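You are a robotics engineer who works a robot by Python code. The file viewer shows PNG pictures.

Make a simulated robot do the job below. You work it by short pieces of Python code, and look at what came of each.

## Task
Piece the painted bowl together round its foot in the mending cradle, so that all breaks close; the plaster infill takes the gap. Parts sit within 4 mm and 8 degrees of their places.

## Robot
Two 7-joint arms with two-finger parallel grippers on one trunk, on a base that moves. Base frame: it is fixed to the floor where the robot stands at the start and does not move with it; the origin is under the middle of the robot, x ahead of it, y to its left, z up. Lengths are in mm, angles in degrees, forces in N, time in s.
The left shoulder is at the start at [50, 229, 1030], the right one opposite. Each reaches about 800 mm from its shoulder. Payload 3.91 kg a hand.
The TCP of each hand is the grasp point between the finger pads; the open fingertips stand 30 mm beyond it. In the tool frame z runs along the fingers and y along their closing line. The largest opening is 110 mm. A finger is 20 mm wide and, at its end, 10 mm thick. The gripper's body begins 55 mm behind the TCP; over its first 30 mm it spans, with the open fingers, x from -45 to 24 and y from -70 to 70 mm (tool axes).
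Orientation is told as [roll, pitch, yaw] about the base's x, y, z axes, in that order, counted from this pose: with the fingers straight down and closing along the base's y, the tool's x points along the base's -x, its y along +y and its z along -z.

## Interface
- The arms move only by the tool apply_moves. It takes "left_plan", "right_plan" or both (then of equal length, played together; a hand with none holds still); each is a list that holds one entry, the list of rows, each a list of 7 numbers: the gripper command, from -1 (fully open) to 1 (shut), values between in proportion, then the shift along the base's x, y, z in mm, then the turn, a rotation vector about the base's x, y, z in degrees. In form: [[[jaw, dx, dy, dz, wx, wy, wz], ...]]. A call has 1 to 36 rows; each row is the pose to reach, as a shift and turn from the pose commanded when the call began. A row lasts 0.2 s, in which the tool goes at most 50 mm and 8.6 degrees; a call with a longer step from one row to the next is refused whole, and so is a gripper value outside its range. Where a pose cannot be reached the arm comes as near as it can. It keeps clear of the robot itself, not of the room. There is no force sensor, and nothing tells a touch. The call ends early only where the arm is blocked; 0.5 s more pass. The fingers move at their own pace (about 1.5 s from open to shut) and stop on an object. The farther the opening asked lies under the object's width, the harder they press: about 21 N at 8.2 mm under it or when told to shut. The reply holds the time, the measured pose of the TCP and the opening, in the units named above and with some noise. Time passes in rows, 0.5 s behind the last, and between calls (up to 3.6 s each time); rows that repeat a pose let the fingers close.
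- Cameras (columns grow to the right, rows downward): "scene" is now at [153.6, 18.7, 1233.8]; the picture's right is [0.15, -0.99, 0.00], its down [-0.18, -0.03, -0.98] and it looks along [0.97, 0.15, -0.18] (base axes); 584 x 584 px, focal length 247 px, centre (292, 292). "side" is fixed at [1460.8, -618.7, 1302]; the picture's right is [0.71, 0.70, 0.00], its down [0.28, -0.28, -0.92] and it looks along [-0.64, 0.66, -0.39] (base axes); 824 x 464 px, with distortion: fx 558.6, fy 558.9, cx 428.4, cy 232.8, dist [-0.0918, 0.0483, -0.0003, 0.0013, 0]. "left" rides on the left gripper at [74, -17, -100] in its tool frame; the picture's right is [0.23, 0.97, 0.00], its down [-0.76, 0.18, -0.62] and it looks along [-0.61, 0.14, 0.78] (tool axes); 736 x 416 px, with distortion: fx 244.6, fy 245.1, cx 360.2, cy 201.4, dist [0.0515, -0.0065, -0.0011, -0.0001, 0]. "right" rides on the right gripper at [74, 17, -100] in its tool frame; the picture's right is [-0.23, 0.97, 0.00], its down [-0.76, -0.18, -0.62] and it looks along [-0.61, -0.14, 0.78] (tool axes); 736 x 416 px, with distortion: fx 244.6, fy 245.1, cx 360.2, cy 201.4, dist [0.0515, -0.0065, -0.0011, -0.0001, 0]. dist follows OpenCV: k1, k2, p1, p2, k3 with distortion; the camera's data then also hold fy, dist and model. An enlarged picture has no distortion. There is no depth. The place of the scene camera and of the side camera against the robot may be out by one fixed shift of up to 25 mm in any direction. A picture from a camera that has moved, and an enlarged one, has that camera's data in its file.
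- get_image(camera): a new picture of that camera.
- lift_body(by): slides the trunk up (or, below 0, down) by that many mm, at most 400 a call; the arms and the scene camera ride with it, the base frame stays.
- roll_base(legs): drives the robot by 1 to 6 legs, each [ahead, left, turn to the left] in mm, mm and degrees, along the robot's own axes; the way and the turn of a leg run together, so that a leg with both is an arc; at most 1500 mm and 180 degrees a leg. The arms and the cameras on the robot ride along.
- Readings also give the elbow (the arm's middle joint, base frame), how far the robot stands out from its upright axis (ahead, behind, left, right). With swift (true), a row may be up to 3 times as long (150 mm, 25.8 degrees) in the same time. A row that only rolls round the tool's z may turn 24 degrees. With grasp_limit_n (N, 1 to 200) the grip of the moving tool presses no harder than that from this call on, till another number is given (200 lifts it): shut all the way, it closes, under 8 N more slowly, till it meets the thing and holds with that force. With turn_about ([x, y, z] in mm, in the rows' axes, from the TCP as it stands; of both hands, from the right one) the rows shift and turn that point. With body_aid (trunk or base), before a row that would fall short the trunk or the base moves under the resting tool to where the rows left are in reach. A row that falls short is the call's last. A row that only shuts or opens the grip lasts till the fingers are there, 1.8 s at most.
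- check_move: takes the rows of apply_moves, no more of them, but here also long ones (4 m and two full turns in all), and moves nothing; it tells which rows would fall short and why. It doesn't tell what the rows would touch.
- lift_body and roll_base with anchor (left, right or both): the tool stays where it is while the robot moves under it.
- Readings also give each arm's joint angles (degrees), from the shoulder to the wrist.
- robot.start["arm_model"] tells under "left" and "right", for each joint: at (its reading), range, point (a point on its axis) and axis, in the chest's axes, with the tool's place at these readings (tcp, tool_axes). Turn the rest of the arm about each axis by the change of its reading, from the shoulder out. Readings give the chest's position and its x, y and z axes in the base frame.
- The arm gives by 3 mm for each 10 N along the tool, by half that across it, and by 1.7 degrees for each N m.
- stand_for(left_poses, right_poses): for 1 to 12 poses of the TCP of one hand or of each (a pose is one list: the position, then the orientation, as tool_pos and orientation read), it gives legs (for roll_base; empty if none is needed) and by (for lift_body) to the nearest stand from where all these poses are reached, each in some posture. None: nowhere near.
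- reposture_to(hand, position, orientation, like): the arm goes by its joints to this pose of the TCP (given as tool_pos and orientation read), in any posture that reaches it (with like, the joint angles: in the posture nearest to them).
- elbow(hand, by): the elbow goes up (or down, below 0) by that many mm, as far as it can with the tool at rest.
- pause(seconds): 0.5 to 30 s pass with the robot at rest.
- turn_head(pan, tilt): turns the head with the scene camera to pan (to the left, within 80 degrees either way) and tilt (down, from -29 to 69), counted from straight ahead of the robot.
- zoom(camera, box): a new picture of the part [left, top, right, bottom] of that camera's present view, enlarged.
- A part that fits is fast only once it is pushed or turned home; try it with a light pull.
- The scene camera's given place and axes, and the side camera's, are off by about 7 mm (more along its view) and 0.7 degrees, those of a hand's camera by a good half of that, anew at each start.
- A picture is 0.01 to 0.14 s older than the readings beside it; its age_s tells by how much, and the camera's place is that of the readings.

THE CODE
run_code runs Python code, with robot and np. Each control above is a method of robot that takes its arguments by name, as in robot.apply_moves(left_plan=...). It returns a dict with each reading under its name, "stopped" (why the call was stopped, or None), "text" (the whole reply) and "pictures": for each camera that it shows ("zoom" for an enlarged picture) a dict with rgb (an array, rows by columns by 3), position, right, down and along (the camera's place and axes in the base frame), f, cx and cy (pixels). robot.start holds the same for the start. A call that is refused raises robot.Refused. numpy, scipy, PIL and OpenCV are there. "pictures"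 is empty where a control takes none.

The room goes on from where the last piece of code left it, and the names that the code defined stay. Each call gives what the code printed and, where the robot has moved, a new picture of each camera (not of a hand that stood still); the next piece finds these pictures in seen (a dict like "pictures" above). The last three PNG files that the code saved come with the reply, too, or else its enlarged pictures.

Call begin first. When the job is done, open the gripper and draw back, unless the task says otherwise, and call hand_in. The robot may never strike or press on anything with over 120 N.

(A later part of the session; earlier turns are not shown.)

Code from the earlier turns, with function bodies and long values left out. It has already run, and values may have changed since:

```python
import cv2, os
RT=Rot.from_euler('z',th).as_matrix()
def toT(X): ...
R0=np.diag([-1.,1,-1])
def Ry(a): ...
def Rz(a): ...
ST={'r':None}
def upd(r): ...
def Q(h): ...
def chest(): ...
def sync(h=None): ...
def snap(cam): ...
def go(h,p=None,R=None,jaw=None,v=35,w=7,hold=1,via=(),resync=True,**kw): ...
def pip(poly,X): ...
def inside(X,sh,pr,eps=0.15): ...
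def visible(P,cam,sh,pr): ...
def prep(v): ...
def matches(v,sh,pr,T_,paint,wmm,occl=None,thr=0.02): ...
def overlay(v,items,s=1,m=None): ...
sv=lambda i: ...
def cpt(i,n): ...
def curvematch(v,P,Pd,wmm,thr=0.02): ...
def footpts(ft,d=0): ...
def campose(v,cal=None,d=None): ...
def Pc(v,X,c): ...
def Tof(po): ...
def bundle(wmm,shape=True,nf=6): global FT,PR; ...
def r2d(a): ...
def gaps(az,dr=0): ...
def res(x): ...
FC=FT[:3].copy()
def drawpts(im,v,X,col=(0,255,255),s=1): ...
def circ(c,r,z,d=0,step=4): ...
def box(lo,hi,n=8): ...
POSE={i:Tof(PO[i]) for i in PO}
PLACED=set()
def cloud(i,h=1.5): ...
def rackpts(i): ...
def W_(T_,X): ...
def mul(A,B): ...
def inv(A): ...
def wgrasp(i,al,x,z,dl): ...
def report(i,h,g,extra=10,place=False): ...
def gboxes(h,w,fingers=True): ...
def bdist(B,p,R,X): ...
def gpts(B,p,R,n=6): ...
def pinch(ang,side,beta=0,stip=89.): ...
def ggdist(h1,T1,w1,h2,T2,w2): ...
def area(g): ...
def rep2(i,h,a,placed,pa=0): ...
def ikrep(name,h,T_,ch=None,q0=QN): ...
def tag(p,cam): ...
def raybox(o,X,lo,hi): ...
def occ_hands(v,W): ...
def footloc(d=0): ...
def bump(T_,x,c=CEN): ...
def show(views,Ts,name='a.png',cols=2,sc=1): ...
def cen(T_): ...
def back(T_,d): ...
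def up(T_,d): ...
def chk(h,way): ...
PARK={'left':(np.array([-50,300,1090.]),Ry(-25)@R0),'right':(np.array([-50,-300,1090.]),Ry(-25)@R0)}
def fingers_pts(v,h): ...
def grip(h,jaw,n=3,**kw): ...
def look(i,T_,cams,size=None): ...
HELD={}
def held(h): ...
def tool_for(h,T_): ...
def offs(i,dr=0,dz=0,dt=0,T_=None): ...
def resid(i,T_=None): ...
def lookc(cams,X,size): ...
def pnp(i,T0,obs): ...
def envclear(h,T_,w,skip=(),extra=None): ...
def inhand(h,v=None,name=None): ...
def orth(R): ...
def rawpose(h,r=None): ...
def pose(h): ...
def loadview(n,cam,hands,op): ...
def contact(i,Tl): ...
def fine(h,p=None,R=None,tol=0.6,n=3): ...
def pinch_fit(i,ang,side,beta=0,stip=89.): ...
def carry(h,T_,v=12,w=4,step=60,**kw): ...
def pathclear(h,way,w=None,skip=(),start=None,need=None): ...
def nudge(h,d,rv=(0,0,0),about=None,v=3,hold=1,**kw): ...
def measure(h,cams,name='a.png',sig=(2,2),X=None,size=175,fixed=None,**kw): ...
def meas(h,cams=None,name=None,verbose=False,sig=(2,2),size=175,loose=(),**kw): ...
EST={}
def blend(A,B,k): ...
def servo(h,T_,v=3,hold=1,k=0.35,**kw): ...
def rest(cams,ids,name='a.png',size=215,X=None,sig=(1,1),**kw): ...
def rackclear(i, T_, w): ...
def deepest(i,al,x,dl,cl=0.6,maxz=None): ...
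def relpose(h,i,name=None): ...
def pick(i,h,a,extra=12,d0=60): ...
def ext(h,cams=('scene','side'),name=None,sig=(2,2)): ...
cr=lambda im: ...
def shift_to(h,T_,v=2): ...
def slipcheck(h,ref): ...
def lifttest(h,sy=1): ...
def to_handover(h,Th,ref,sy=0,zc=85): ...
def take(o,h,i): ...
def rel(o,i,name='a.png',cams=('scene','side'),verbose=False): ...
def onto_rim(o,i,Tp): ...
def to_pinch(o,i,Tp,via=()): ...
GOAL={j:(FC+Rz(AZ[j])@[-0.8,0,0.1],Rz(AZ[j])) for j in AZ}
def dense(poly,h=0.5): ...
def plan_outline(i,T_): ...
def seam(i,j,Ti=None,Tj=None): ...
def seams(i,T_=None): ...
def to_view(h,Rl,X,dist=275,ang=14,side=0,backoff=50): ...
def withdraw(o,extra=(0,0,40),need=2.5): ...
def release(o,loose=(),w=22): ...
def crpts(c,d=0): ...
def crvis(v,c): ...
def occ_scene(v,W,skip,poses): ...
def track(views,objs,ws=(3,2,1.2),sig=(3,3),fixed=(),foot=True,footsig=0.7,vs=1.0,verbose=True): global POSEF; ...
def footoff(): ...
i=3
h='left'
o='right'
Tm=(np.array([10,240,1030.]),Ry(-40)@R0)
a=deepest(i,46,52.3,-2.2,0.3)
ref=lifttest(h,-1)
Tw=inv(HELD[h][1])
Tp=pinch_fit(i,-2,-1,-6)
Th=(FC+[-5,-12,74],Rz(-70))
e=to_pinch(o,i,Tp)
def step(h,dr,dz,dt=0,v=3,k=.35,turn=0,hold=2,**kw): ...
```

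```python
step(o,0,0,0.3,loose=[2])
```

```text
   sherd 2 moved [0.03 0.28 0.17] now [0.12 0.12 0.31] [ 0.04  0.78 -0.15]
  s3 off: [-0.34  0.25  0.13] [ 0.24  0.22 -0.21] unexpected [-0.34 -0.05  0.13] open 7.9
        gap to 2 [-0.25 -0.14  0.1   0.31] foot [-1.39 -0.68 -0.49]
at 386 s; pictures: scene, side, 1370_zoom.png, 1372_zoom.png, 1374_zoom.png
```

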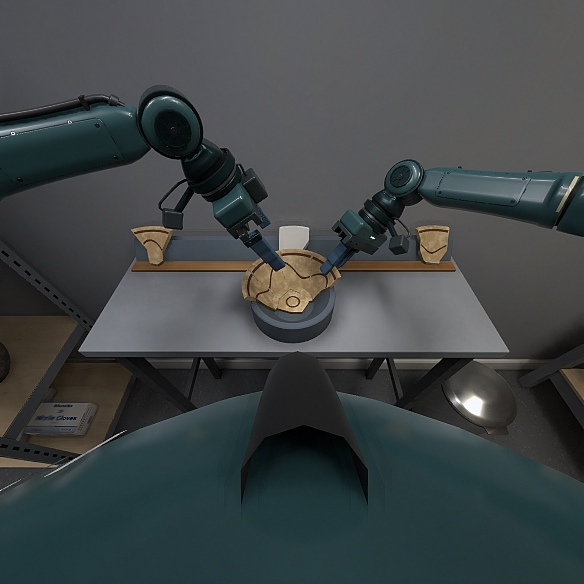

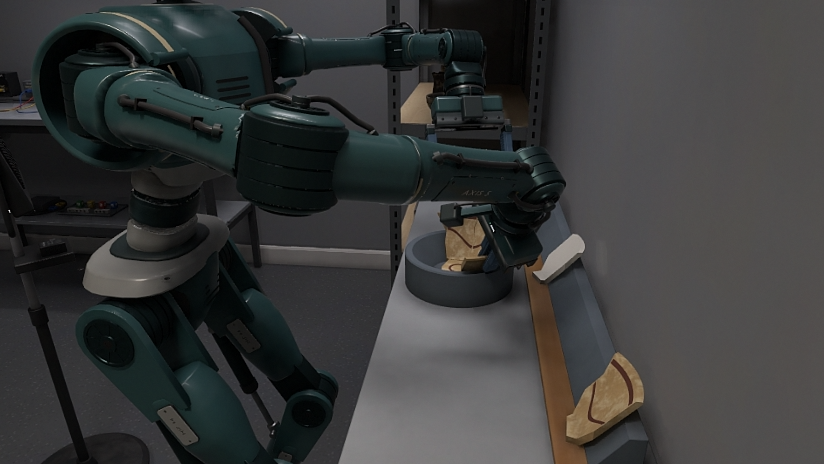

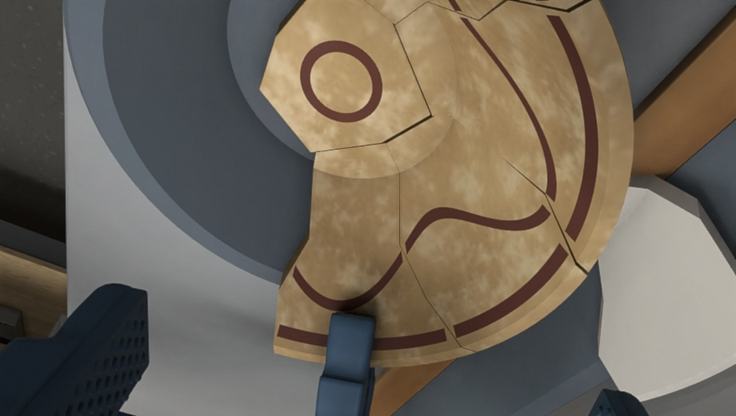

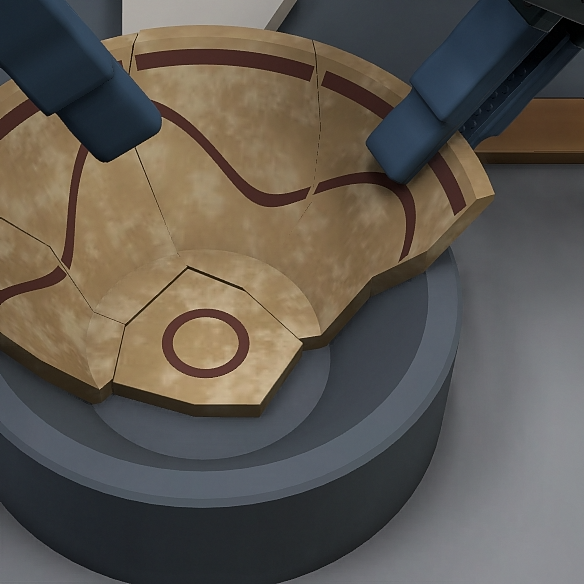

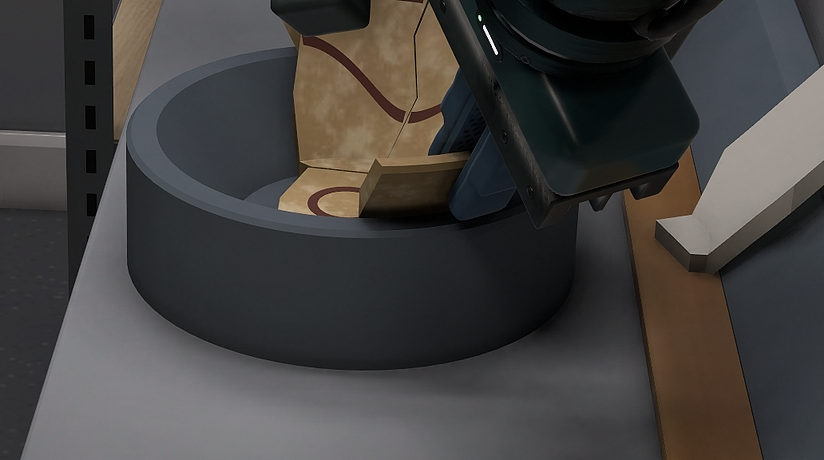

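```python
release(o,loose=[2]); withdraw(o,(-30,-20,40)); vs=rest(['left','scene','side'],[2,3,5,6]); print(footoff(),PLACED)
```

```text
   sherd 2 moved [-0.14  0.04  0.13] now [-0.03  0.15  0.43] [-0.09  0.54 -0.38]
  s3 off: [-0.24  0.3   0.02] [0.58 0.78 0.44] unexpected [ 0.1   0.06 -0.12] open 22.0
        gap to 2 [-0.15 -0.18  0.05  0.25]
clear right {'wall': 73.4, 'table': 63.6, 'fix': 15.5, 'hand': 110.0, 'sherd': 5.7}
   left [ 0.37  0.43 -0.14 -0.05 -0.02 -0.09]  2:82/94 3:80/98 5:62/78 6:17/31 foot:75/82 cradle:34/34
   scene [-0.12  0.01 -0.06 -0.    0.    0.  ]  2:59/71 3:110/119 5:51/59 6:113/125 foot:85/90 cradle:84/85
   side [ 0.13 -0.   -0.03  0.    0.01  0.  ]  2:20/26 3:58/66 5:5/8 6:64/71 foot:36/41 cradle:78/79
 obj 2 moved [-0.13 -0.16  0.02 -0.29 -0.14 -0.25] sd [0.11 0.11 0.12 0.16 0.18 0.2 ]
 obj 3 moved [-0.03 -0.19 -0.12 -0.13  0.21 -0.3 ] sd [0.09 0.1  0.09 0.13 0.11 0.1 ]
 obj 5 moved [-0.14 -0.01 -0.06 -0.17 -0.14 -0.28] sd [0.12 0.11 0.15 0.13 0.16 0.15]
 obj 6 moved [-0.01  0.06 -0.03  0.06  0.09  0.08] sd [0.1  0.1  0.09 0.12 0.13 0.14]
 foot at [-1.7  -0.64 -0.61] [0.07 0.08 0.29]
s2 at rest [-0.13 -0.03  0.45] [-0.35  0.36 -0.63]
s3 at rest [-0.1   0.18 -0.11] [0.34 0.77 0.14]
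s5 at rest [-0.16 -0.26 -0.75] [ 0.01  1.04 -0.2 ]
s6 at rest [-0.28 -0.01 -0.37] [-0.03  1.14 -0.59]
[-1.7  -0.64 -0.61] {2, 3, 5, 6}
at 391 s; pictures: scene, right, side, a.png
```

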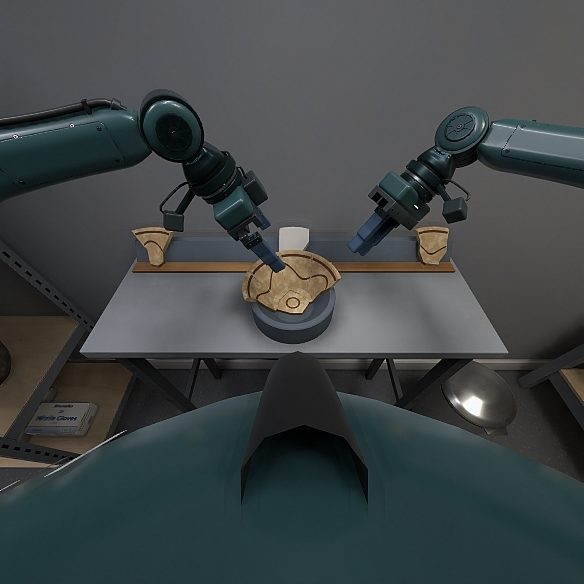

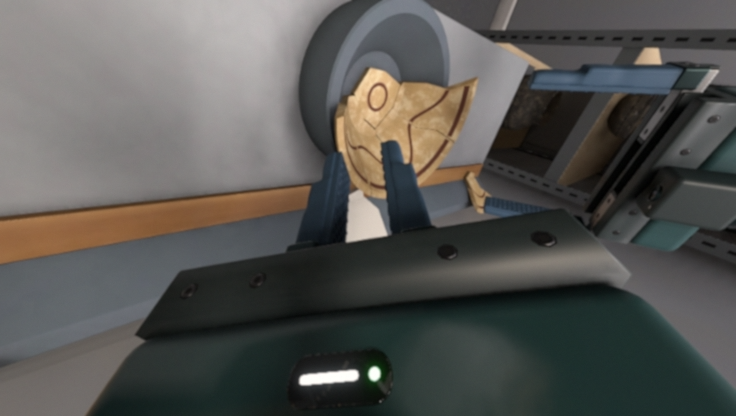

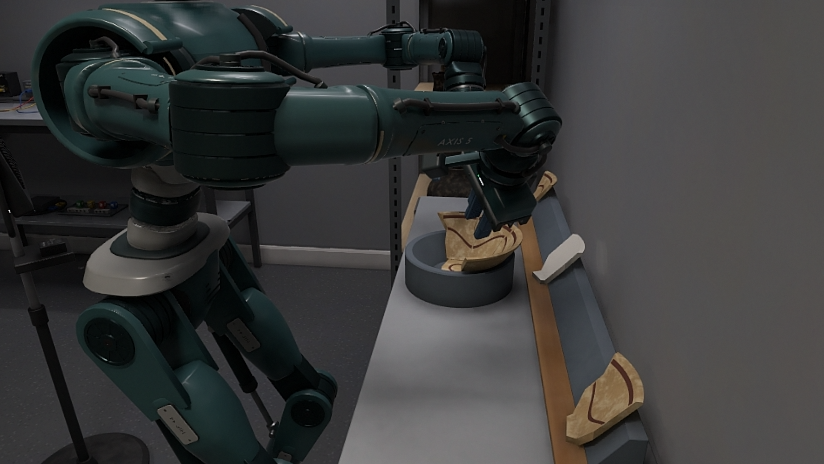

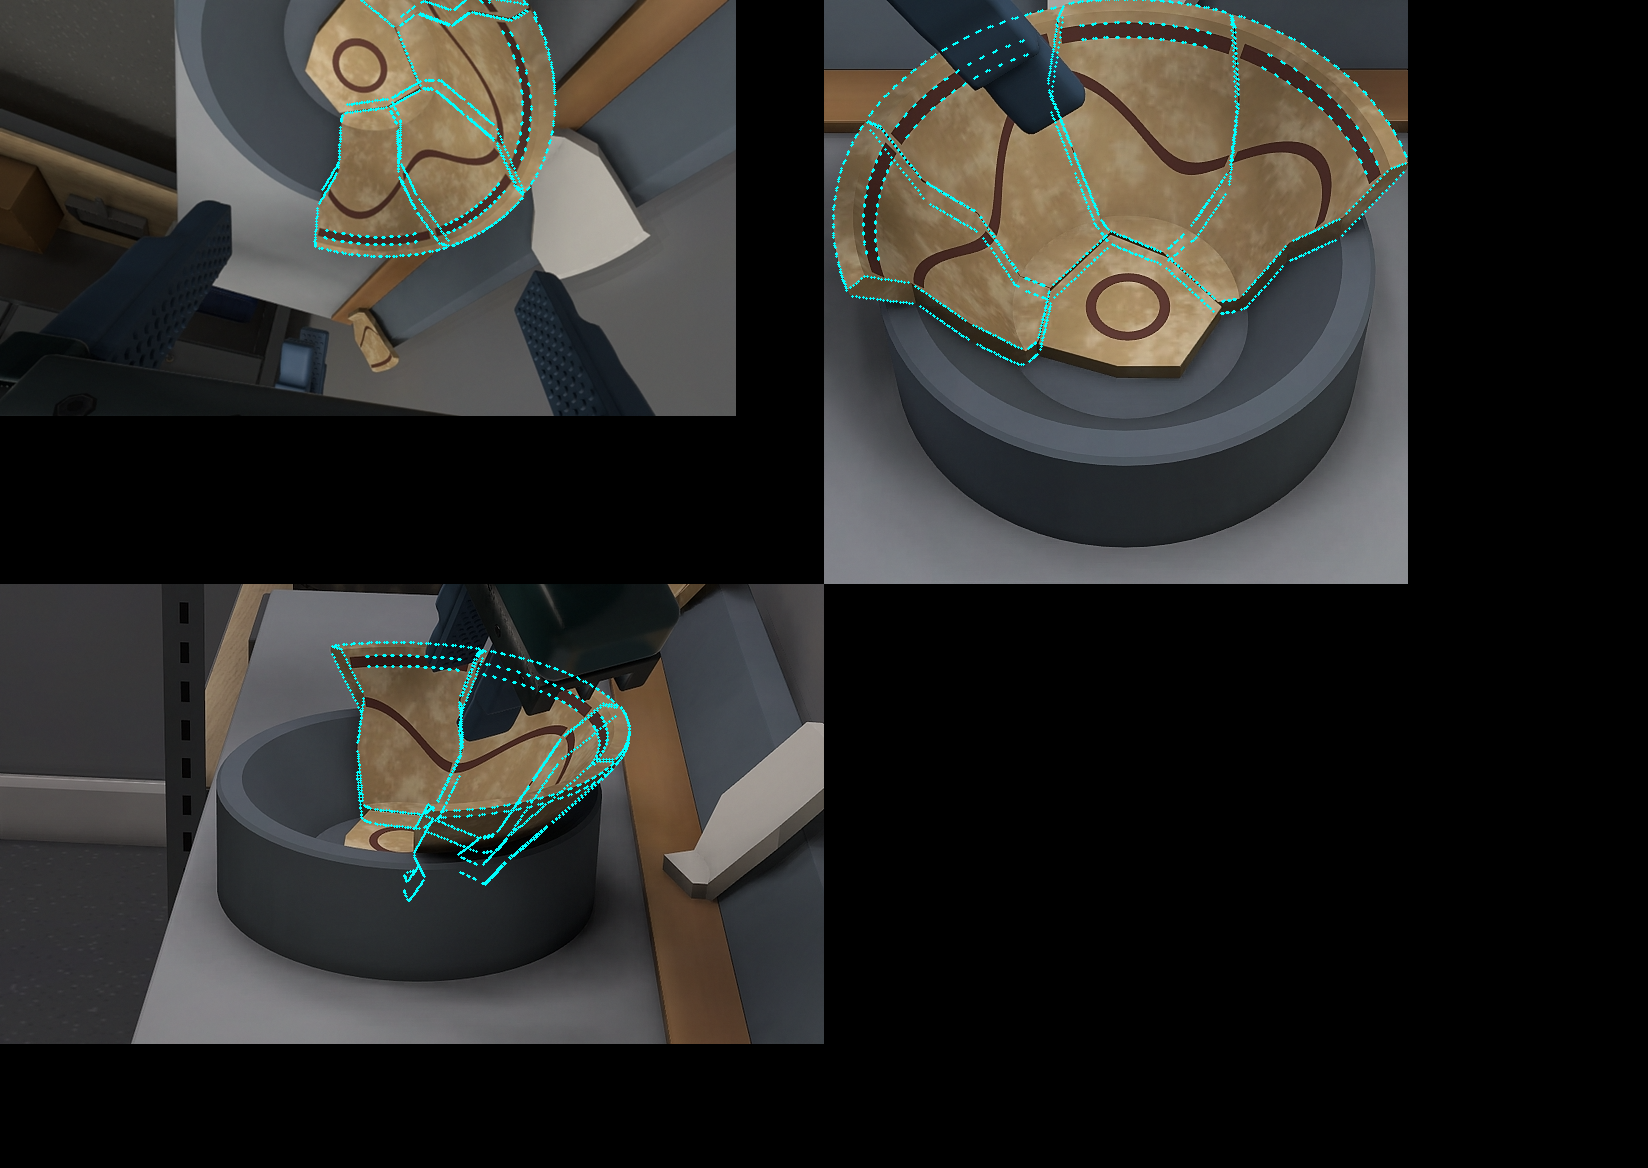

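```python
for k in('right','left'):
    pathclear(k,[PARK[k]],need=10); go(k,*PARK[k],v=25)
ims=[]
for pan,tilt in((-75,55),(-70,15)):
    upd(robot.turn_head(pan=pan,tilt=tilt)); ims.append(snap('scene')['rgb'])
upd(robot.turn_head(pan=0,tilt=50))
from PIL import Image
Image.fromarray(np.hstack(ims)).save('a.png')
print(ST['r']['text'])
a=deepest(7,48,67,1,0.4); rep2(7,'left',a,PLACED)
g=wgrasp(7,*a);Tg=mul(POSE[7],g['T']);c=chest()
for dy in(-250,-300,-350,-400):
    ikrep('pick %d'%dy,'left',Tg,(c[0]+[0,dy,0],c[1]))
```

```text
clear right {'wall': 114.3, 'table': 139.8, 'fix': 102.0, 'hand': 133.5, 'sherd': 70.4}
clear left {'wall': 146.9, 'table': 165.7, 'fix': 110.6, 'hand': 275.1, 'sherd': 79.6}
clock: 400.5
left_tool_pos: [689.8, 206.4, 1088.8]
left_orientation: [-0.1, -25.2, 39.8]
left_opening: 109.5
left_joint angles: [101.9, 77.2, -86.7, 130.9, 81.4, -84.6, 54.2]
left_elbow: [337.0, 214.1, 1206.7]
right_tool_pos: [1076.2, -257.7, 1091.1]
right_orientation: [-0.1, -24.8, 39.9]
right_opening: 22.0
right_joint angles: [119.3, 77.9, -105.3, 129.7, 83.7, -80.9, 51.9]
right_elbow: [1002.7, -608.9, 1225.1]
trunk travel left (down, up): [-407.0, 96.0]
robot x, y, heading: [568.2, -279.7, 39.9]
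stands out: [427.0, 295.0, 589.0, 592.0]
chest position: [567.5, -281.2, 1189.1]
chest axes: [[0.7704, 0.6376, 0.0], [-0.6376, 0.7704, 0.0], [0.0, 0.0, 1.0]]
head pan, tilt: [-0.1, 50.1]
7 (48, 67, 21.5, 1) {'w': 67.7, 'self': 5.0, 'rack': 0.5, 'cradle': 207.0, 'wall': 61.0, 'nb': 192.4, 'cA': 'x -10..10 z 19..27', 'cB': 'x -10..10 z 17..25', 'bowl': 192.8, 'hand': 37.1}
pick -250      l [ 66.  -8. -86.  61.  18. -72.  80.] err 0.0 marg 15 elbow [-126.  -82. 1068.] wrist [  -2. -354. 1034.]
pick -300      l [ 66.   2. -86.  72.  19. -73.  80.] err 0.0 marg 25 elbow [-121.  -79. 1064.] wrist [  -2. -354. 1034.]
pick -350      l [ 66.  11. -85.  80.  19. -73.  80.] err 0.0 marg 34 elbow [-124.  -80. 1063.] wrist [  -2. -354. 1034.]
pick -400      l [ 65.  19. -84.  87.  20. -71.  78.] err 0.0 marg 42 elbow [-134.  -85. 1064.] wrist [  -2. -354. 1034.]
at 401 s; pictures: scene, right, left, side, a.png
```

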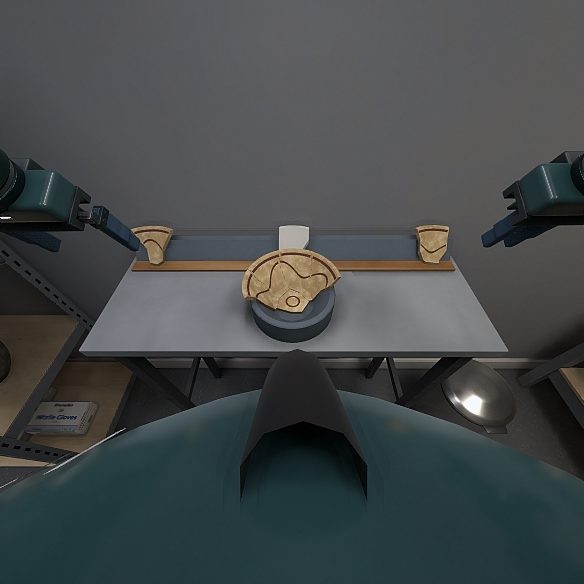

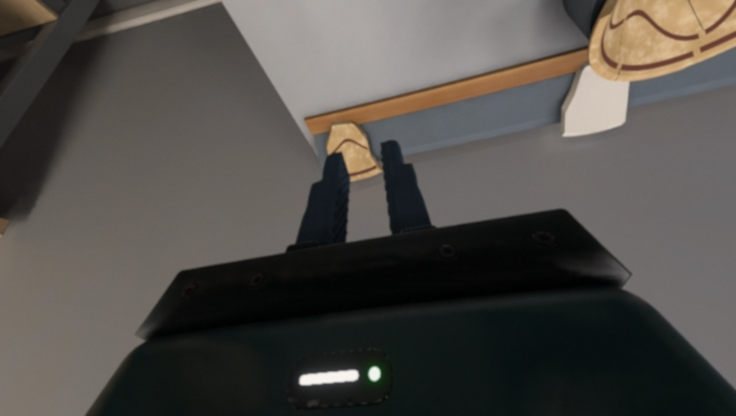

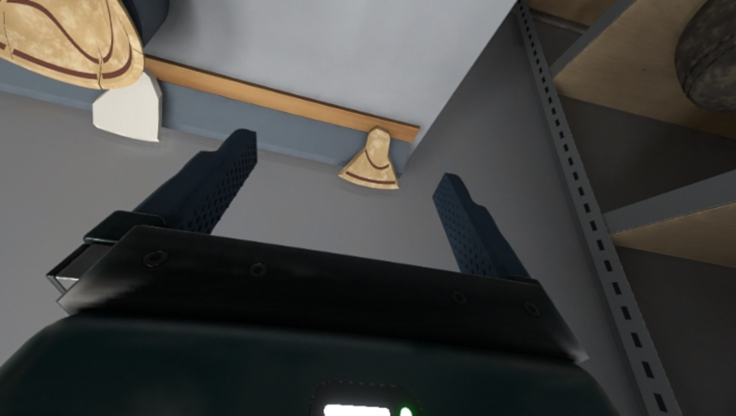

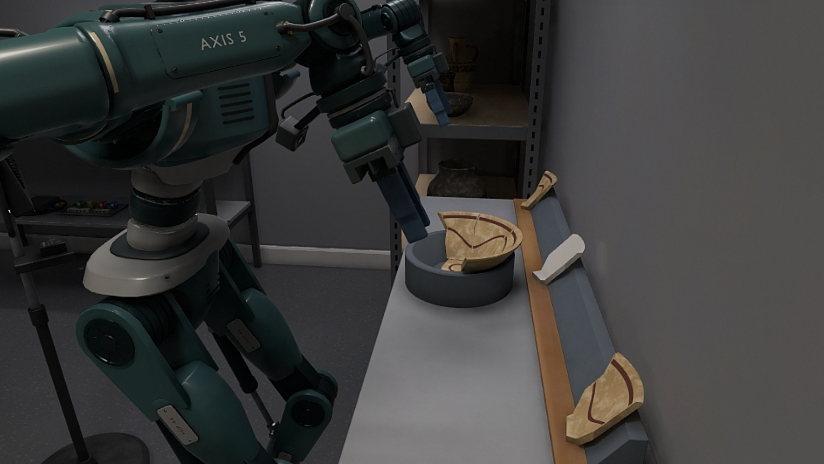

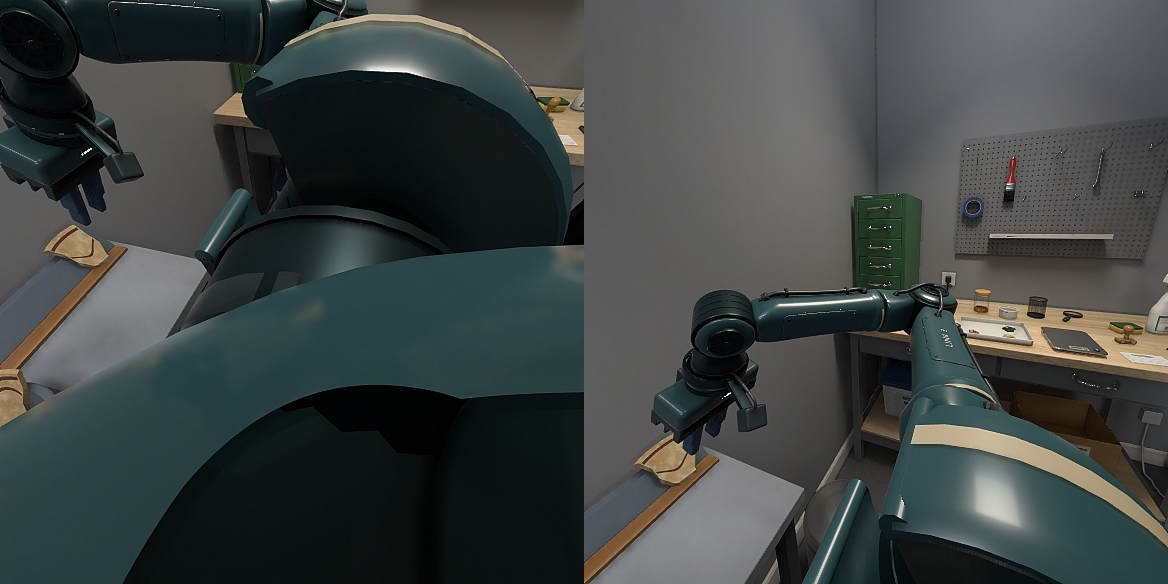

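```python
Tv=(np.array([-130,-430,1100.]),Rz(-70)@Ry(15)@R0)
ikrep('floor','right',Tv); chk('right',[Tv]); pathclear('right',[Tv],need=20); go('right',*Tv,v=30)
```

```text
floor          r [  87.   91.  -70.  107.  111. -107.   91.] err 0.0 marg 8 elbow [-394. -537. 1196.] wrist [-113. -476. 1284.]
every row is in reach
clear right {'wall': 262.0, 'table': 209.9, 'fix': 255.3, 'hand': 465.2, 'sherd': 253.1}
at 404 s; pictures: scene, right, side
```

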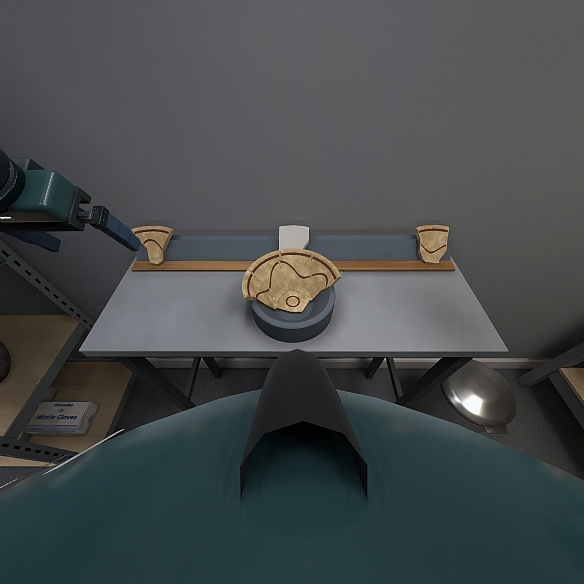

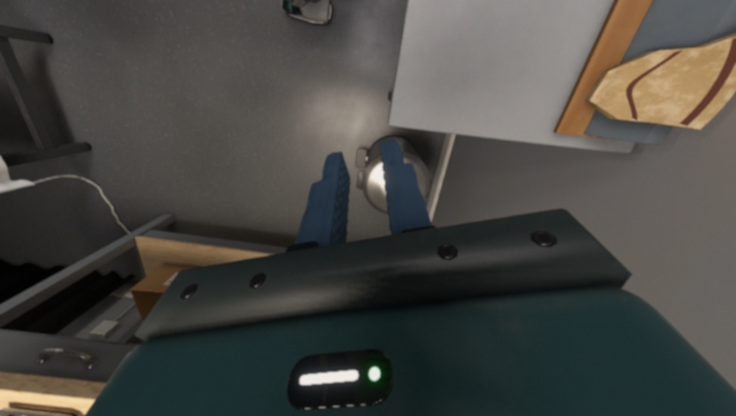

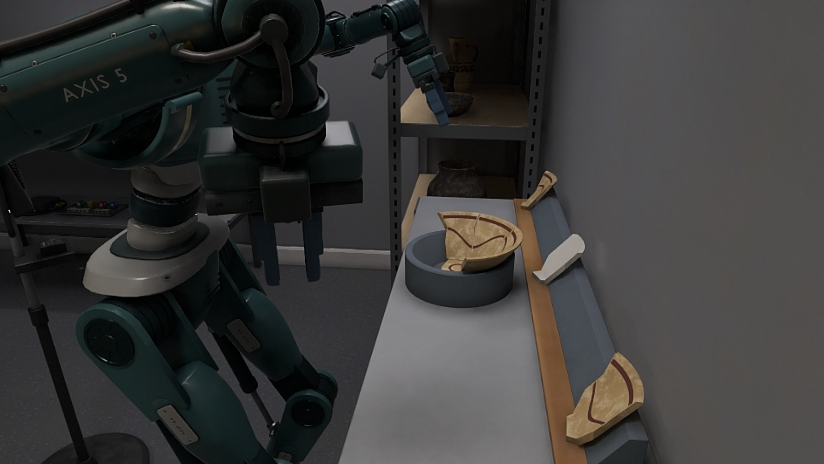

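```python
pr=snap('right');ps=snap('scene');pd=snap('side')
def rayT(p,u,v):
    if p.get('dist') is not None:
        K=np.array([[p['f'],0,p['cx']],[0,p.get('fy',p['f']),p['cy']],[0,0,1]]);x,y=cv2.undistortPoints(np.array([[[u,v]]],float),K,np.array(p['dist']))[0,0]
    else: x,y=(u-p['cx'])/p['f'],(v-p['cy'])/p['f']
    d=np.array(p['along'])+x*np.array(p['right'])+y*np.array(p['down']);return toT(p['position']),RT.T@d
def onz(p,u,v,z): a,d=rayT(p,u,v);return (a+d*(z-a[2])/d[2]).round()
def ony(p,u,v,y): a,d=rayT(p,u,v);return (a+d*(y-a[1])/d[1]).round()
print('wheel',onz(pr,334,10,70),onz(pr,310,26,70),onz(pr,283,8,70))
print('leg foot',onz(pr,389,96,0),'table corner',onz(pr,389,124,849),onz(pr,407,0,849))
print('knee',ony(pd,337,390,0),ony(pd,337,390,-120),ony(pd,335,410,-150))
print('scene legs',onz(ps,398,408,0),onz(ps,372,378,0),onz(ps,394,398,0))
print('wok',onz(pr,357,180,50),onz(pr,390,136,50))
print('rack feet',onz(pr,52,38,20),onz(pr,90,147,20))
z=robot.zoom(camera='side',box=[60,200,460,464])
```

```text
wheel [-331. -125.   70.] [-420. -184.   70.] [-523. -142.   70.]
leg foot [ -73. -386.    0.] table corner [-108. -417.  849.] [-111. -281.  849.]
knee [-226.    0.  617.] [-190. -120.  717.] [-188. -150.  702.]
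scene legs [  18. -524.    0.] [ 169. -426.    0.] [  66. -517.    0.]
wok [-169. -781.   50.] [ -42. -549.   50.]
rack feet [-1501.  -364.    20.] [-1503.  -816.    20.]
at 404 s; pictures: 1420_zoom.png
```

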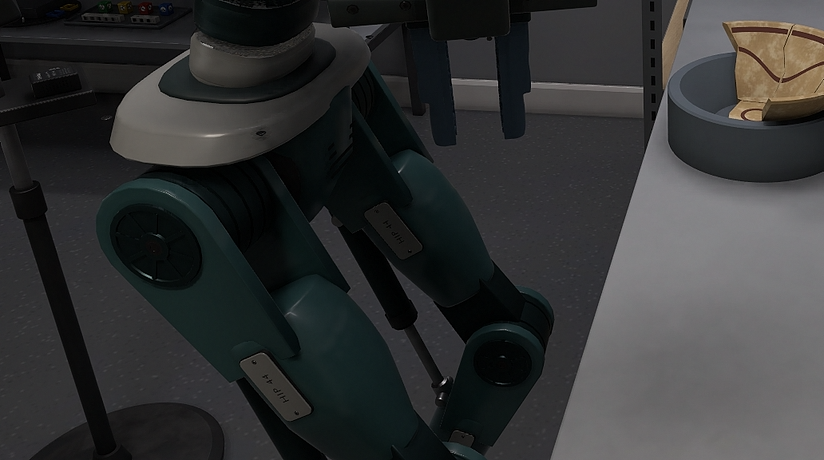

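```python
go('right',*PARK['right'],v=30)
r=upd(robot.roll_base(legs=[[0,-330,0]]));sync();print(r['text']);print(chest()[0],pose('left')[0],pose('right')[0])
```

```text
clock: 409.8
left_tool_pos: [897.5, -47.0, 1090.3]
left_orientation: [0.0, -25.2, 40.1]
left_opening: 109.5
left_joint angles: [101.8, 77.2, -86.8, 131.0, 81.3, -84.5, 54.2]
left_elbow: [548.0, -42.4, 1210.7]
right_tool_pos: [1287.5, -507.0, 1090.2]
right_orientation: [-0.2, -25.1, 39.9]
right_opening: 22.0
right_joint angles: [115.6, 77.9, -101.6, 129.7, 82.9, -81.5, 52.4]
right_elbow: [1213.5, -853.5, 1222.3]
trunk travel left (down, up): [-409.0, 94.0]
robot x, y, heading: [779.6, -531.0, 39.9]
stands out: [428.0, 295.0, 589.0, 592.0]
chest position: [780.5, -533.1, 1189.5]
chest axes: [[0.7662, 0.6426, 0.0], [-0.6426, 0.7662, 0.0006], [0.0004, -0.0004, 1.0]]
head pan, tilt: [-0.1, 50.1]
[-451.76 -327.23 1189.5 ] [ -51.11  -26.82 1089.62] [ -45.5  -628.8  1091.22]
at 410 s; pictures: scene, right, left, side
```

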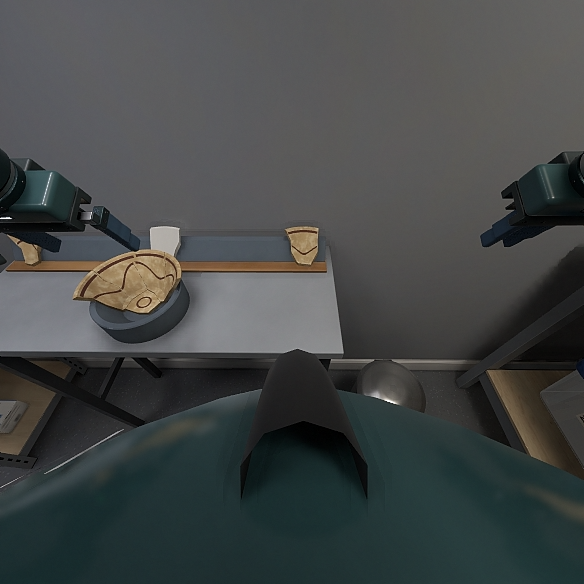

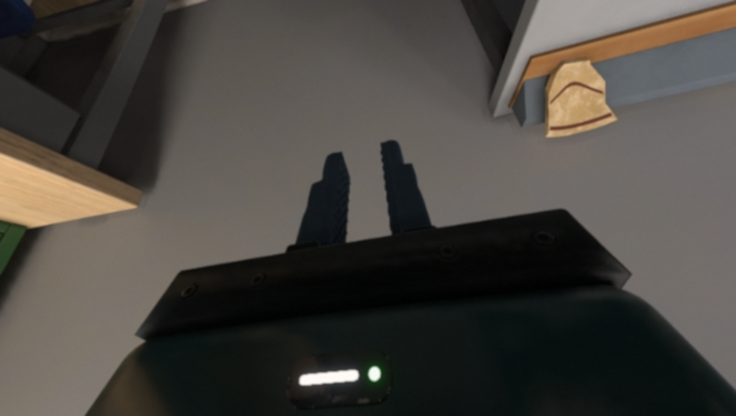

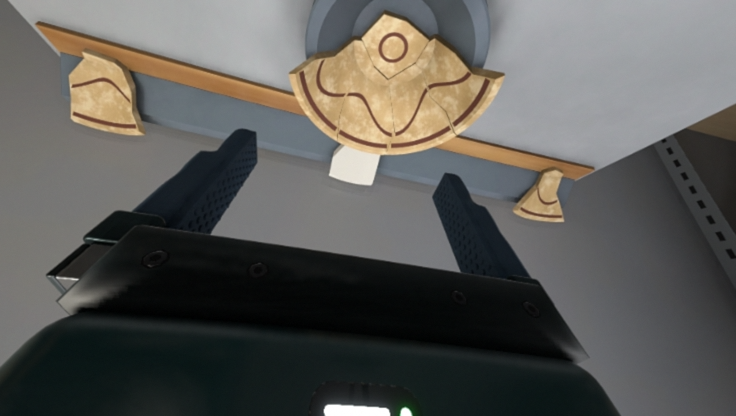

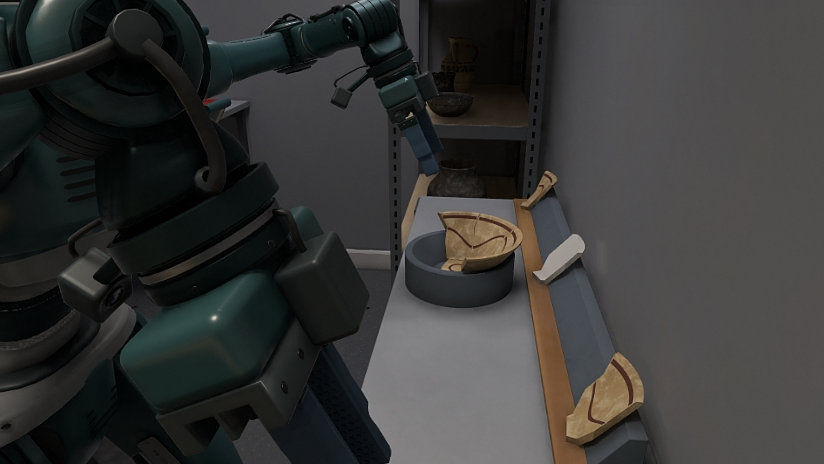

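```python
i,h,o=7,'left','right'
Tm=(np.array([10,-330,1030.]),Ry(-40)@R0); chk(h,[Tm]); pathclear(h,[Tm],need=10); go(h,*Tm,v=25)
print(Q(h),'elbow',toT(ST['r']['left_elbow']).round())
vs=look(i,POSE[i],[h,'scene','side']);Ts=track(vs,{i:POSE[i]},sig=(2,1.5),foot=False,verbose=True);show(vs,Ts,'a.png');POSE[i]=Ts[i]
for x in(62,65,67,69,72):
    a=deepest(7,48,x,1,0.4); rep2(7,'left',a,PLACED)
```

```text
every row is in reach
clear left {'wall': 193.1, 'table': 151.6, 'fix': 127.9, 'hand': 161.1, 'sherd': 98.4}
[ 93.4  15.5 -96.4 112.4  51.  -89.   99. ] elbow [-100.  -32. 1207.]
   left [ 0.08 -0.08 -1.38  0.05 -0.01  0.01]  7:137/139
   scene [-0.14  0.18  0.02 -0.01 -0.01 -0.  ]  7:35/40
   side [ 0.05 -0.   -0.01 -0.    0.   -0.  ]  7:118/120
 obj 7 moved [-0.05 -0.42  0.28  0.02 -0.   -0.05] sd [0.25 0.44 0.37 0.12 0.14 0.11]
7 (48, 62, 14.7, 1) {'w': 67.5, 'self': 5.0, 'rack': 0.5, 'cradle': 206.0, 'wall': 66.0, 'nb': 191.6, 'cA': 'x -10..7 z 18..26', 'cB': 'x -10..10 z 16..24', 'bowl': 192.0, 'hand': 41.7}
7 (48, 65, 18.6, 1) {'w': 67.6, 'self': 5.0, 'rack': 0.5, 'cradle': 207.0, 'wall': 63.0, 'nb': 192.3, 'cA': 'x -10..10 z 19..27', 'cB': 'x -10..10 z 16..24', 'bowl': 192.6, 'hand': 38.8}
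7 (48, 67, 21.2, 1) {'w': 67.7, 'self': 5.0, 'rack': 0.6, 'cradle': 208.0, 'wall': 61.0, 'nb': 192.8, 'cA': 'x -10..10 z 19..27', 'cB': 'x -10..10 z 16..24', 'bowl': 193.1, 'hand': 37.2}
7 (48, 69, 23.8, 1) {'w': 68.3, 'self': 4.3, 'rack': 0.5, 'cradle': 208.0, 'wall': 59.0, 'nb': 193.2, 'cA': 'x -10..-0 z 19..27', 'cB': 'x -10..10 z 17..25', 'bowl': 193.5, 'hand': 36.1}
7 (48, 72, 27.7, 1) {'w': 71.0, 'self': 4.3, 'rack': 0.5, 'cradle': 209.0, 'wall': 56.0, 'nb': 193.2, 'cA': 'x -9..-9 z 25..26', 'cB': 'x -10..10 z 17..25', 'bowl': 193.5, 'hand': 36.5}
at 413 s; pictures: scene, left, side, a.png
```

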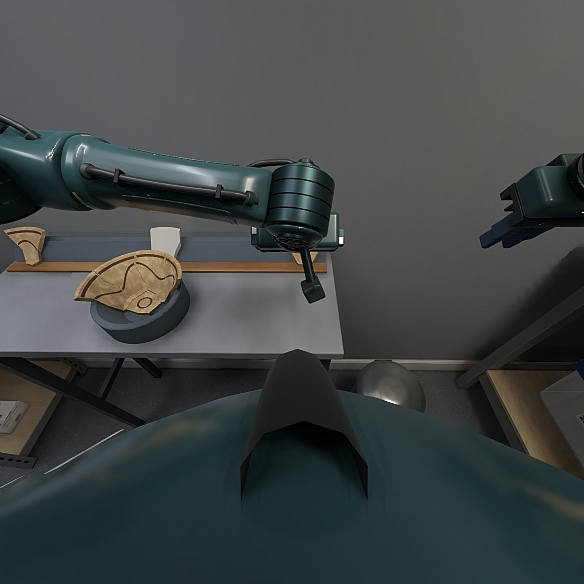

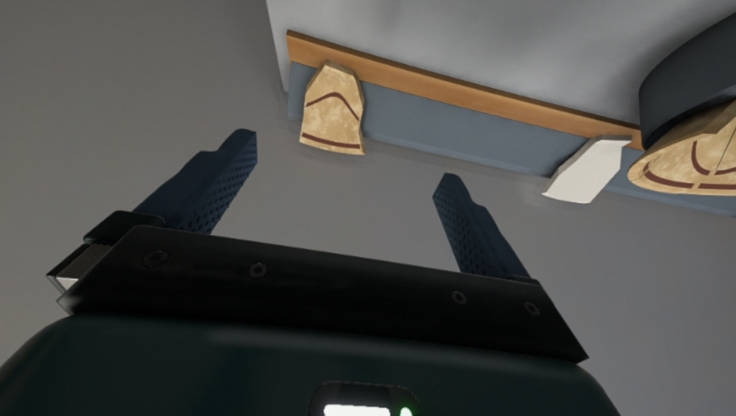

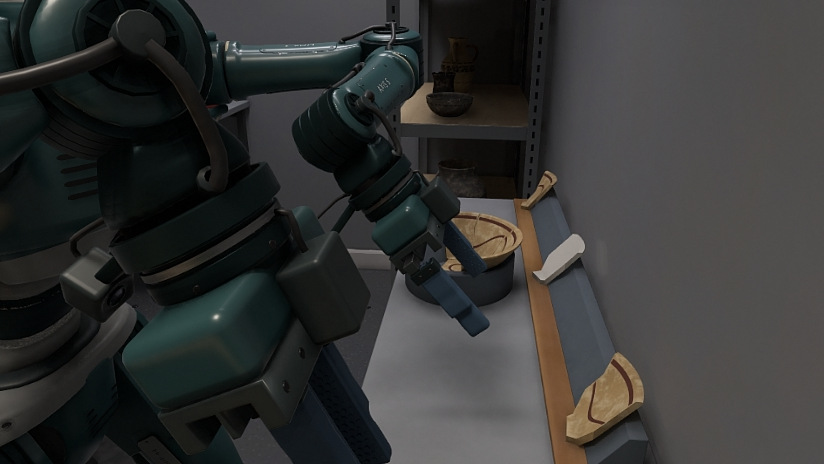

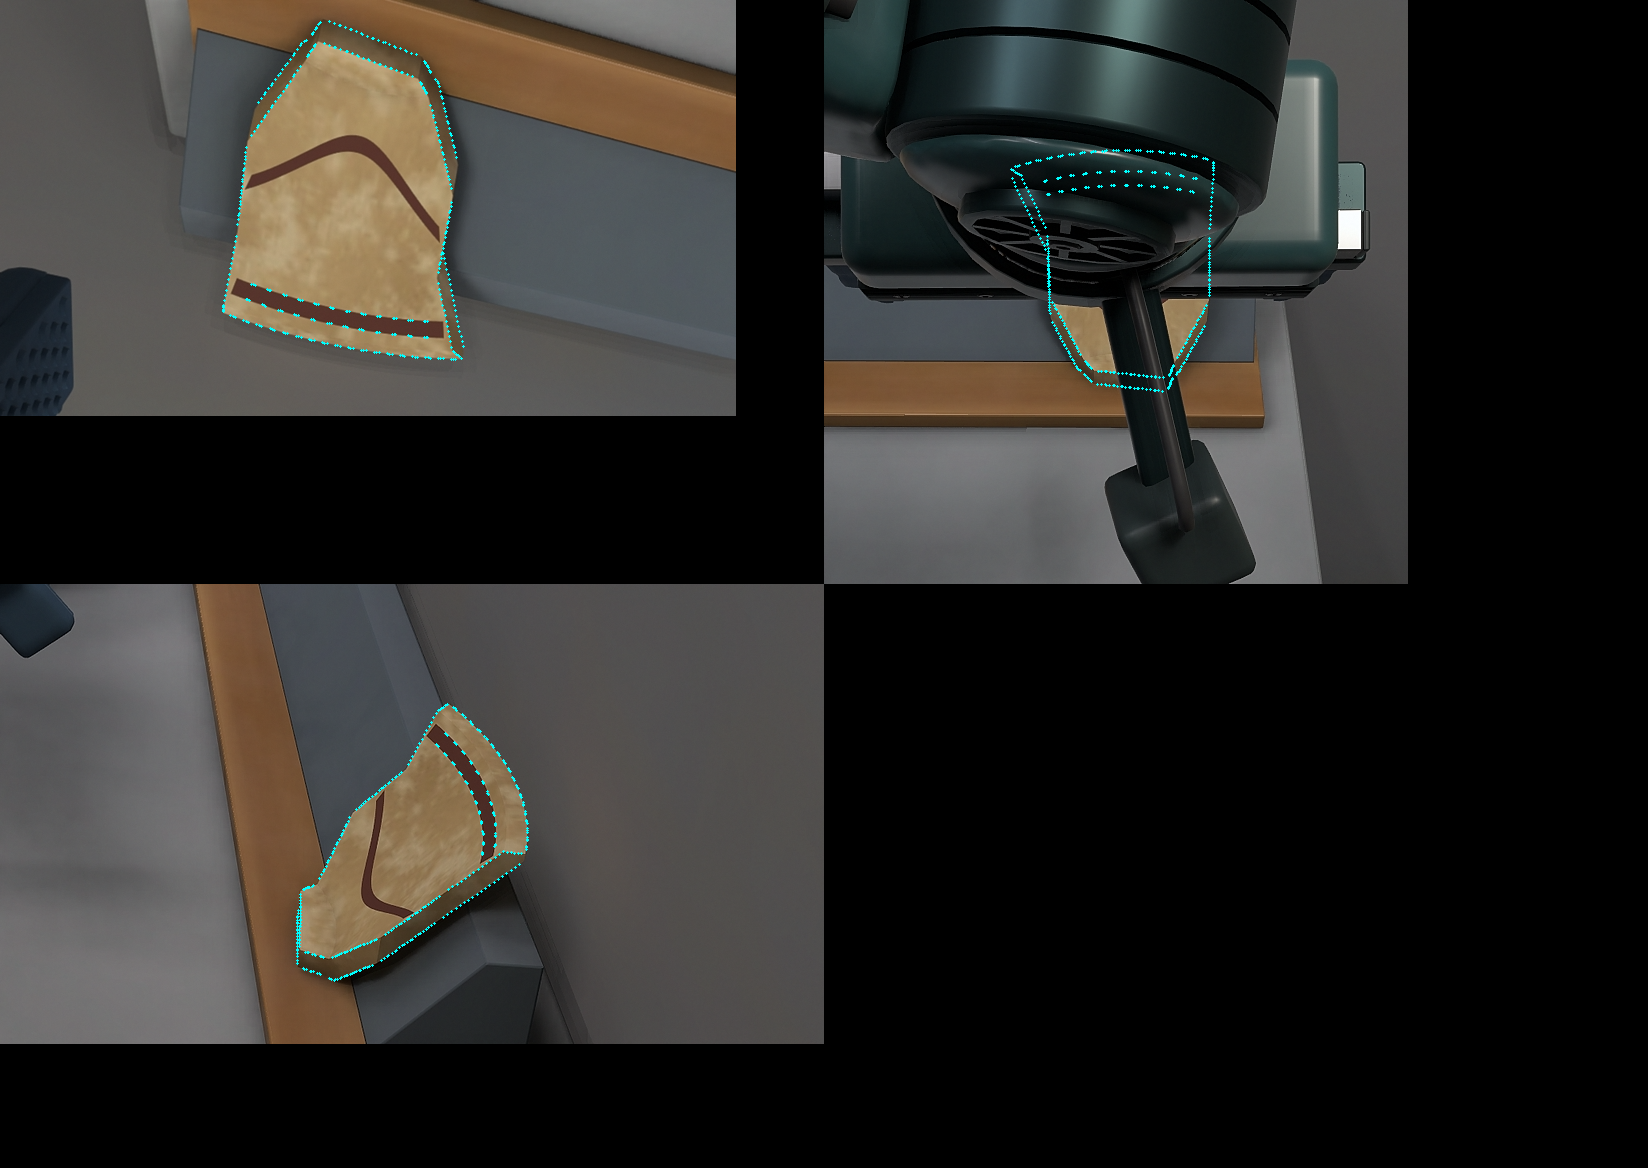

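```python
a=deepest(7,48,66,1,0.4); rep2(7,'left',a,PLACED)
pick(i,h,a); print(Q(h),'elbow',toT(ST['r']['left_elbow']).round())
ref=lifttest(h,1)
```

```text
7 (48, 66, 19.9, 1) {'w': 67.7, 'self': 5.0, 'rack': 0.5, 'cradle': 207.0, 'wall': 62.0, 'nb': 192.5, 'cA': 'x -10..10 z 19..27', 'cB': 'x -10..10 z 16..24', 'bowl': 192.8, 'hand': 38.0}
clear left {'wall': 106.2, 'table': 69.0, 'fix': 60.0, 'hand': 161.3, 'sherd': 50.9}
clear left {'wall': 61.9, 'table': 28.8, 'fix': 0.9, 'hand': 162.8, 'sherd': 6.0}
before closing: y 33.4 -34.3 x -10.0..5.2 z 18.8..26.7 | x -9.9..9.7 z 16.7..24.7 tool err [-0.34  0.56 -0.29]
opening 66.6 model 67.67534378973482
in hand: shift [-0.38  0.07 -0.  ] turn [ 0.27 -0.16 -0.11] open 66.6 t 421.4
y 33.4 -34.2 x -10.0..3.1 z 19.0..26.9 | x -9.9..10.0 z 16.6..24.5
[  79.5    5.  -105.7   76.5   32.   -66.4   94. ] elbow [-102.  -86. 1127.]
lifted (array([0.01, 0.01], dtype=float32), 1.0) 66.6
shaken (array([0.02, 0.01], dtype=float32), 1.0) 66.6
shaken (array([-0.  ,  0.01], dtype=float32), 1.0) 66.6
shaken (array([ 0.03, -0.  ], dtype=float32), 1.0) 66.6
in hand (all cameras): shift [0.01 0.04 0.02] turn [-0.03 -0.23  0.01] open 66.6
y 33.5 -34.2 x -9.9..3.1 z 19.0..26.9 | x -10.0..10.0 z 16.7..24.6 lowest 861.2
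at 426 s; pictures: scene, left, side, a.png
```

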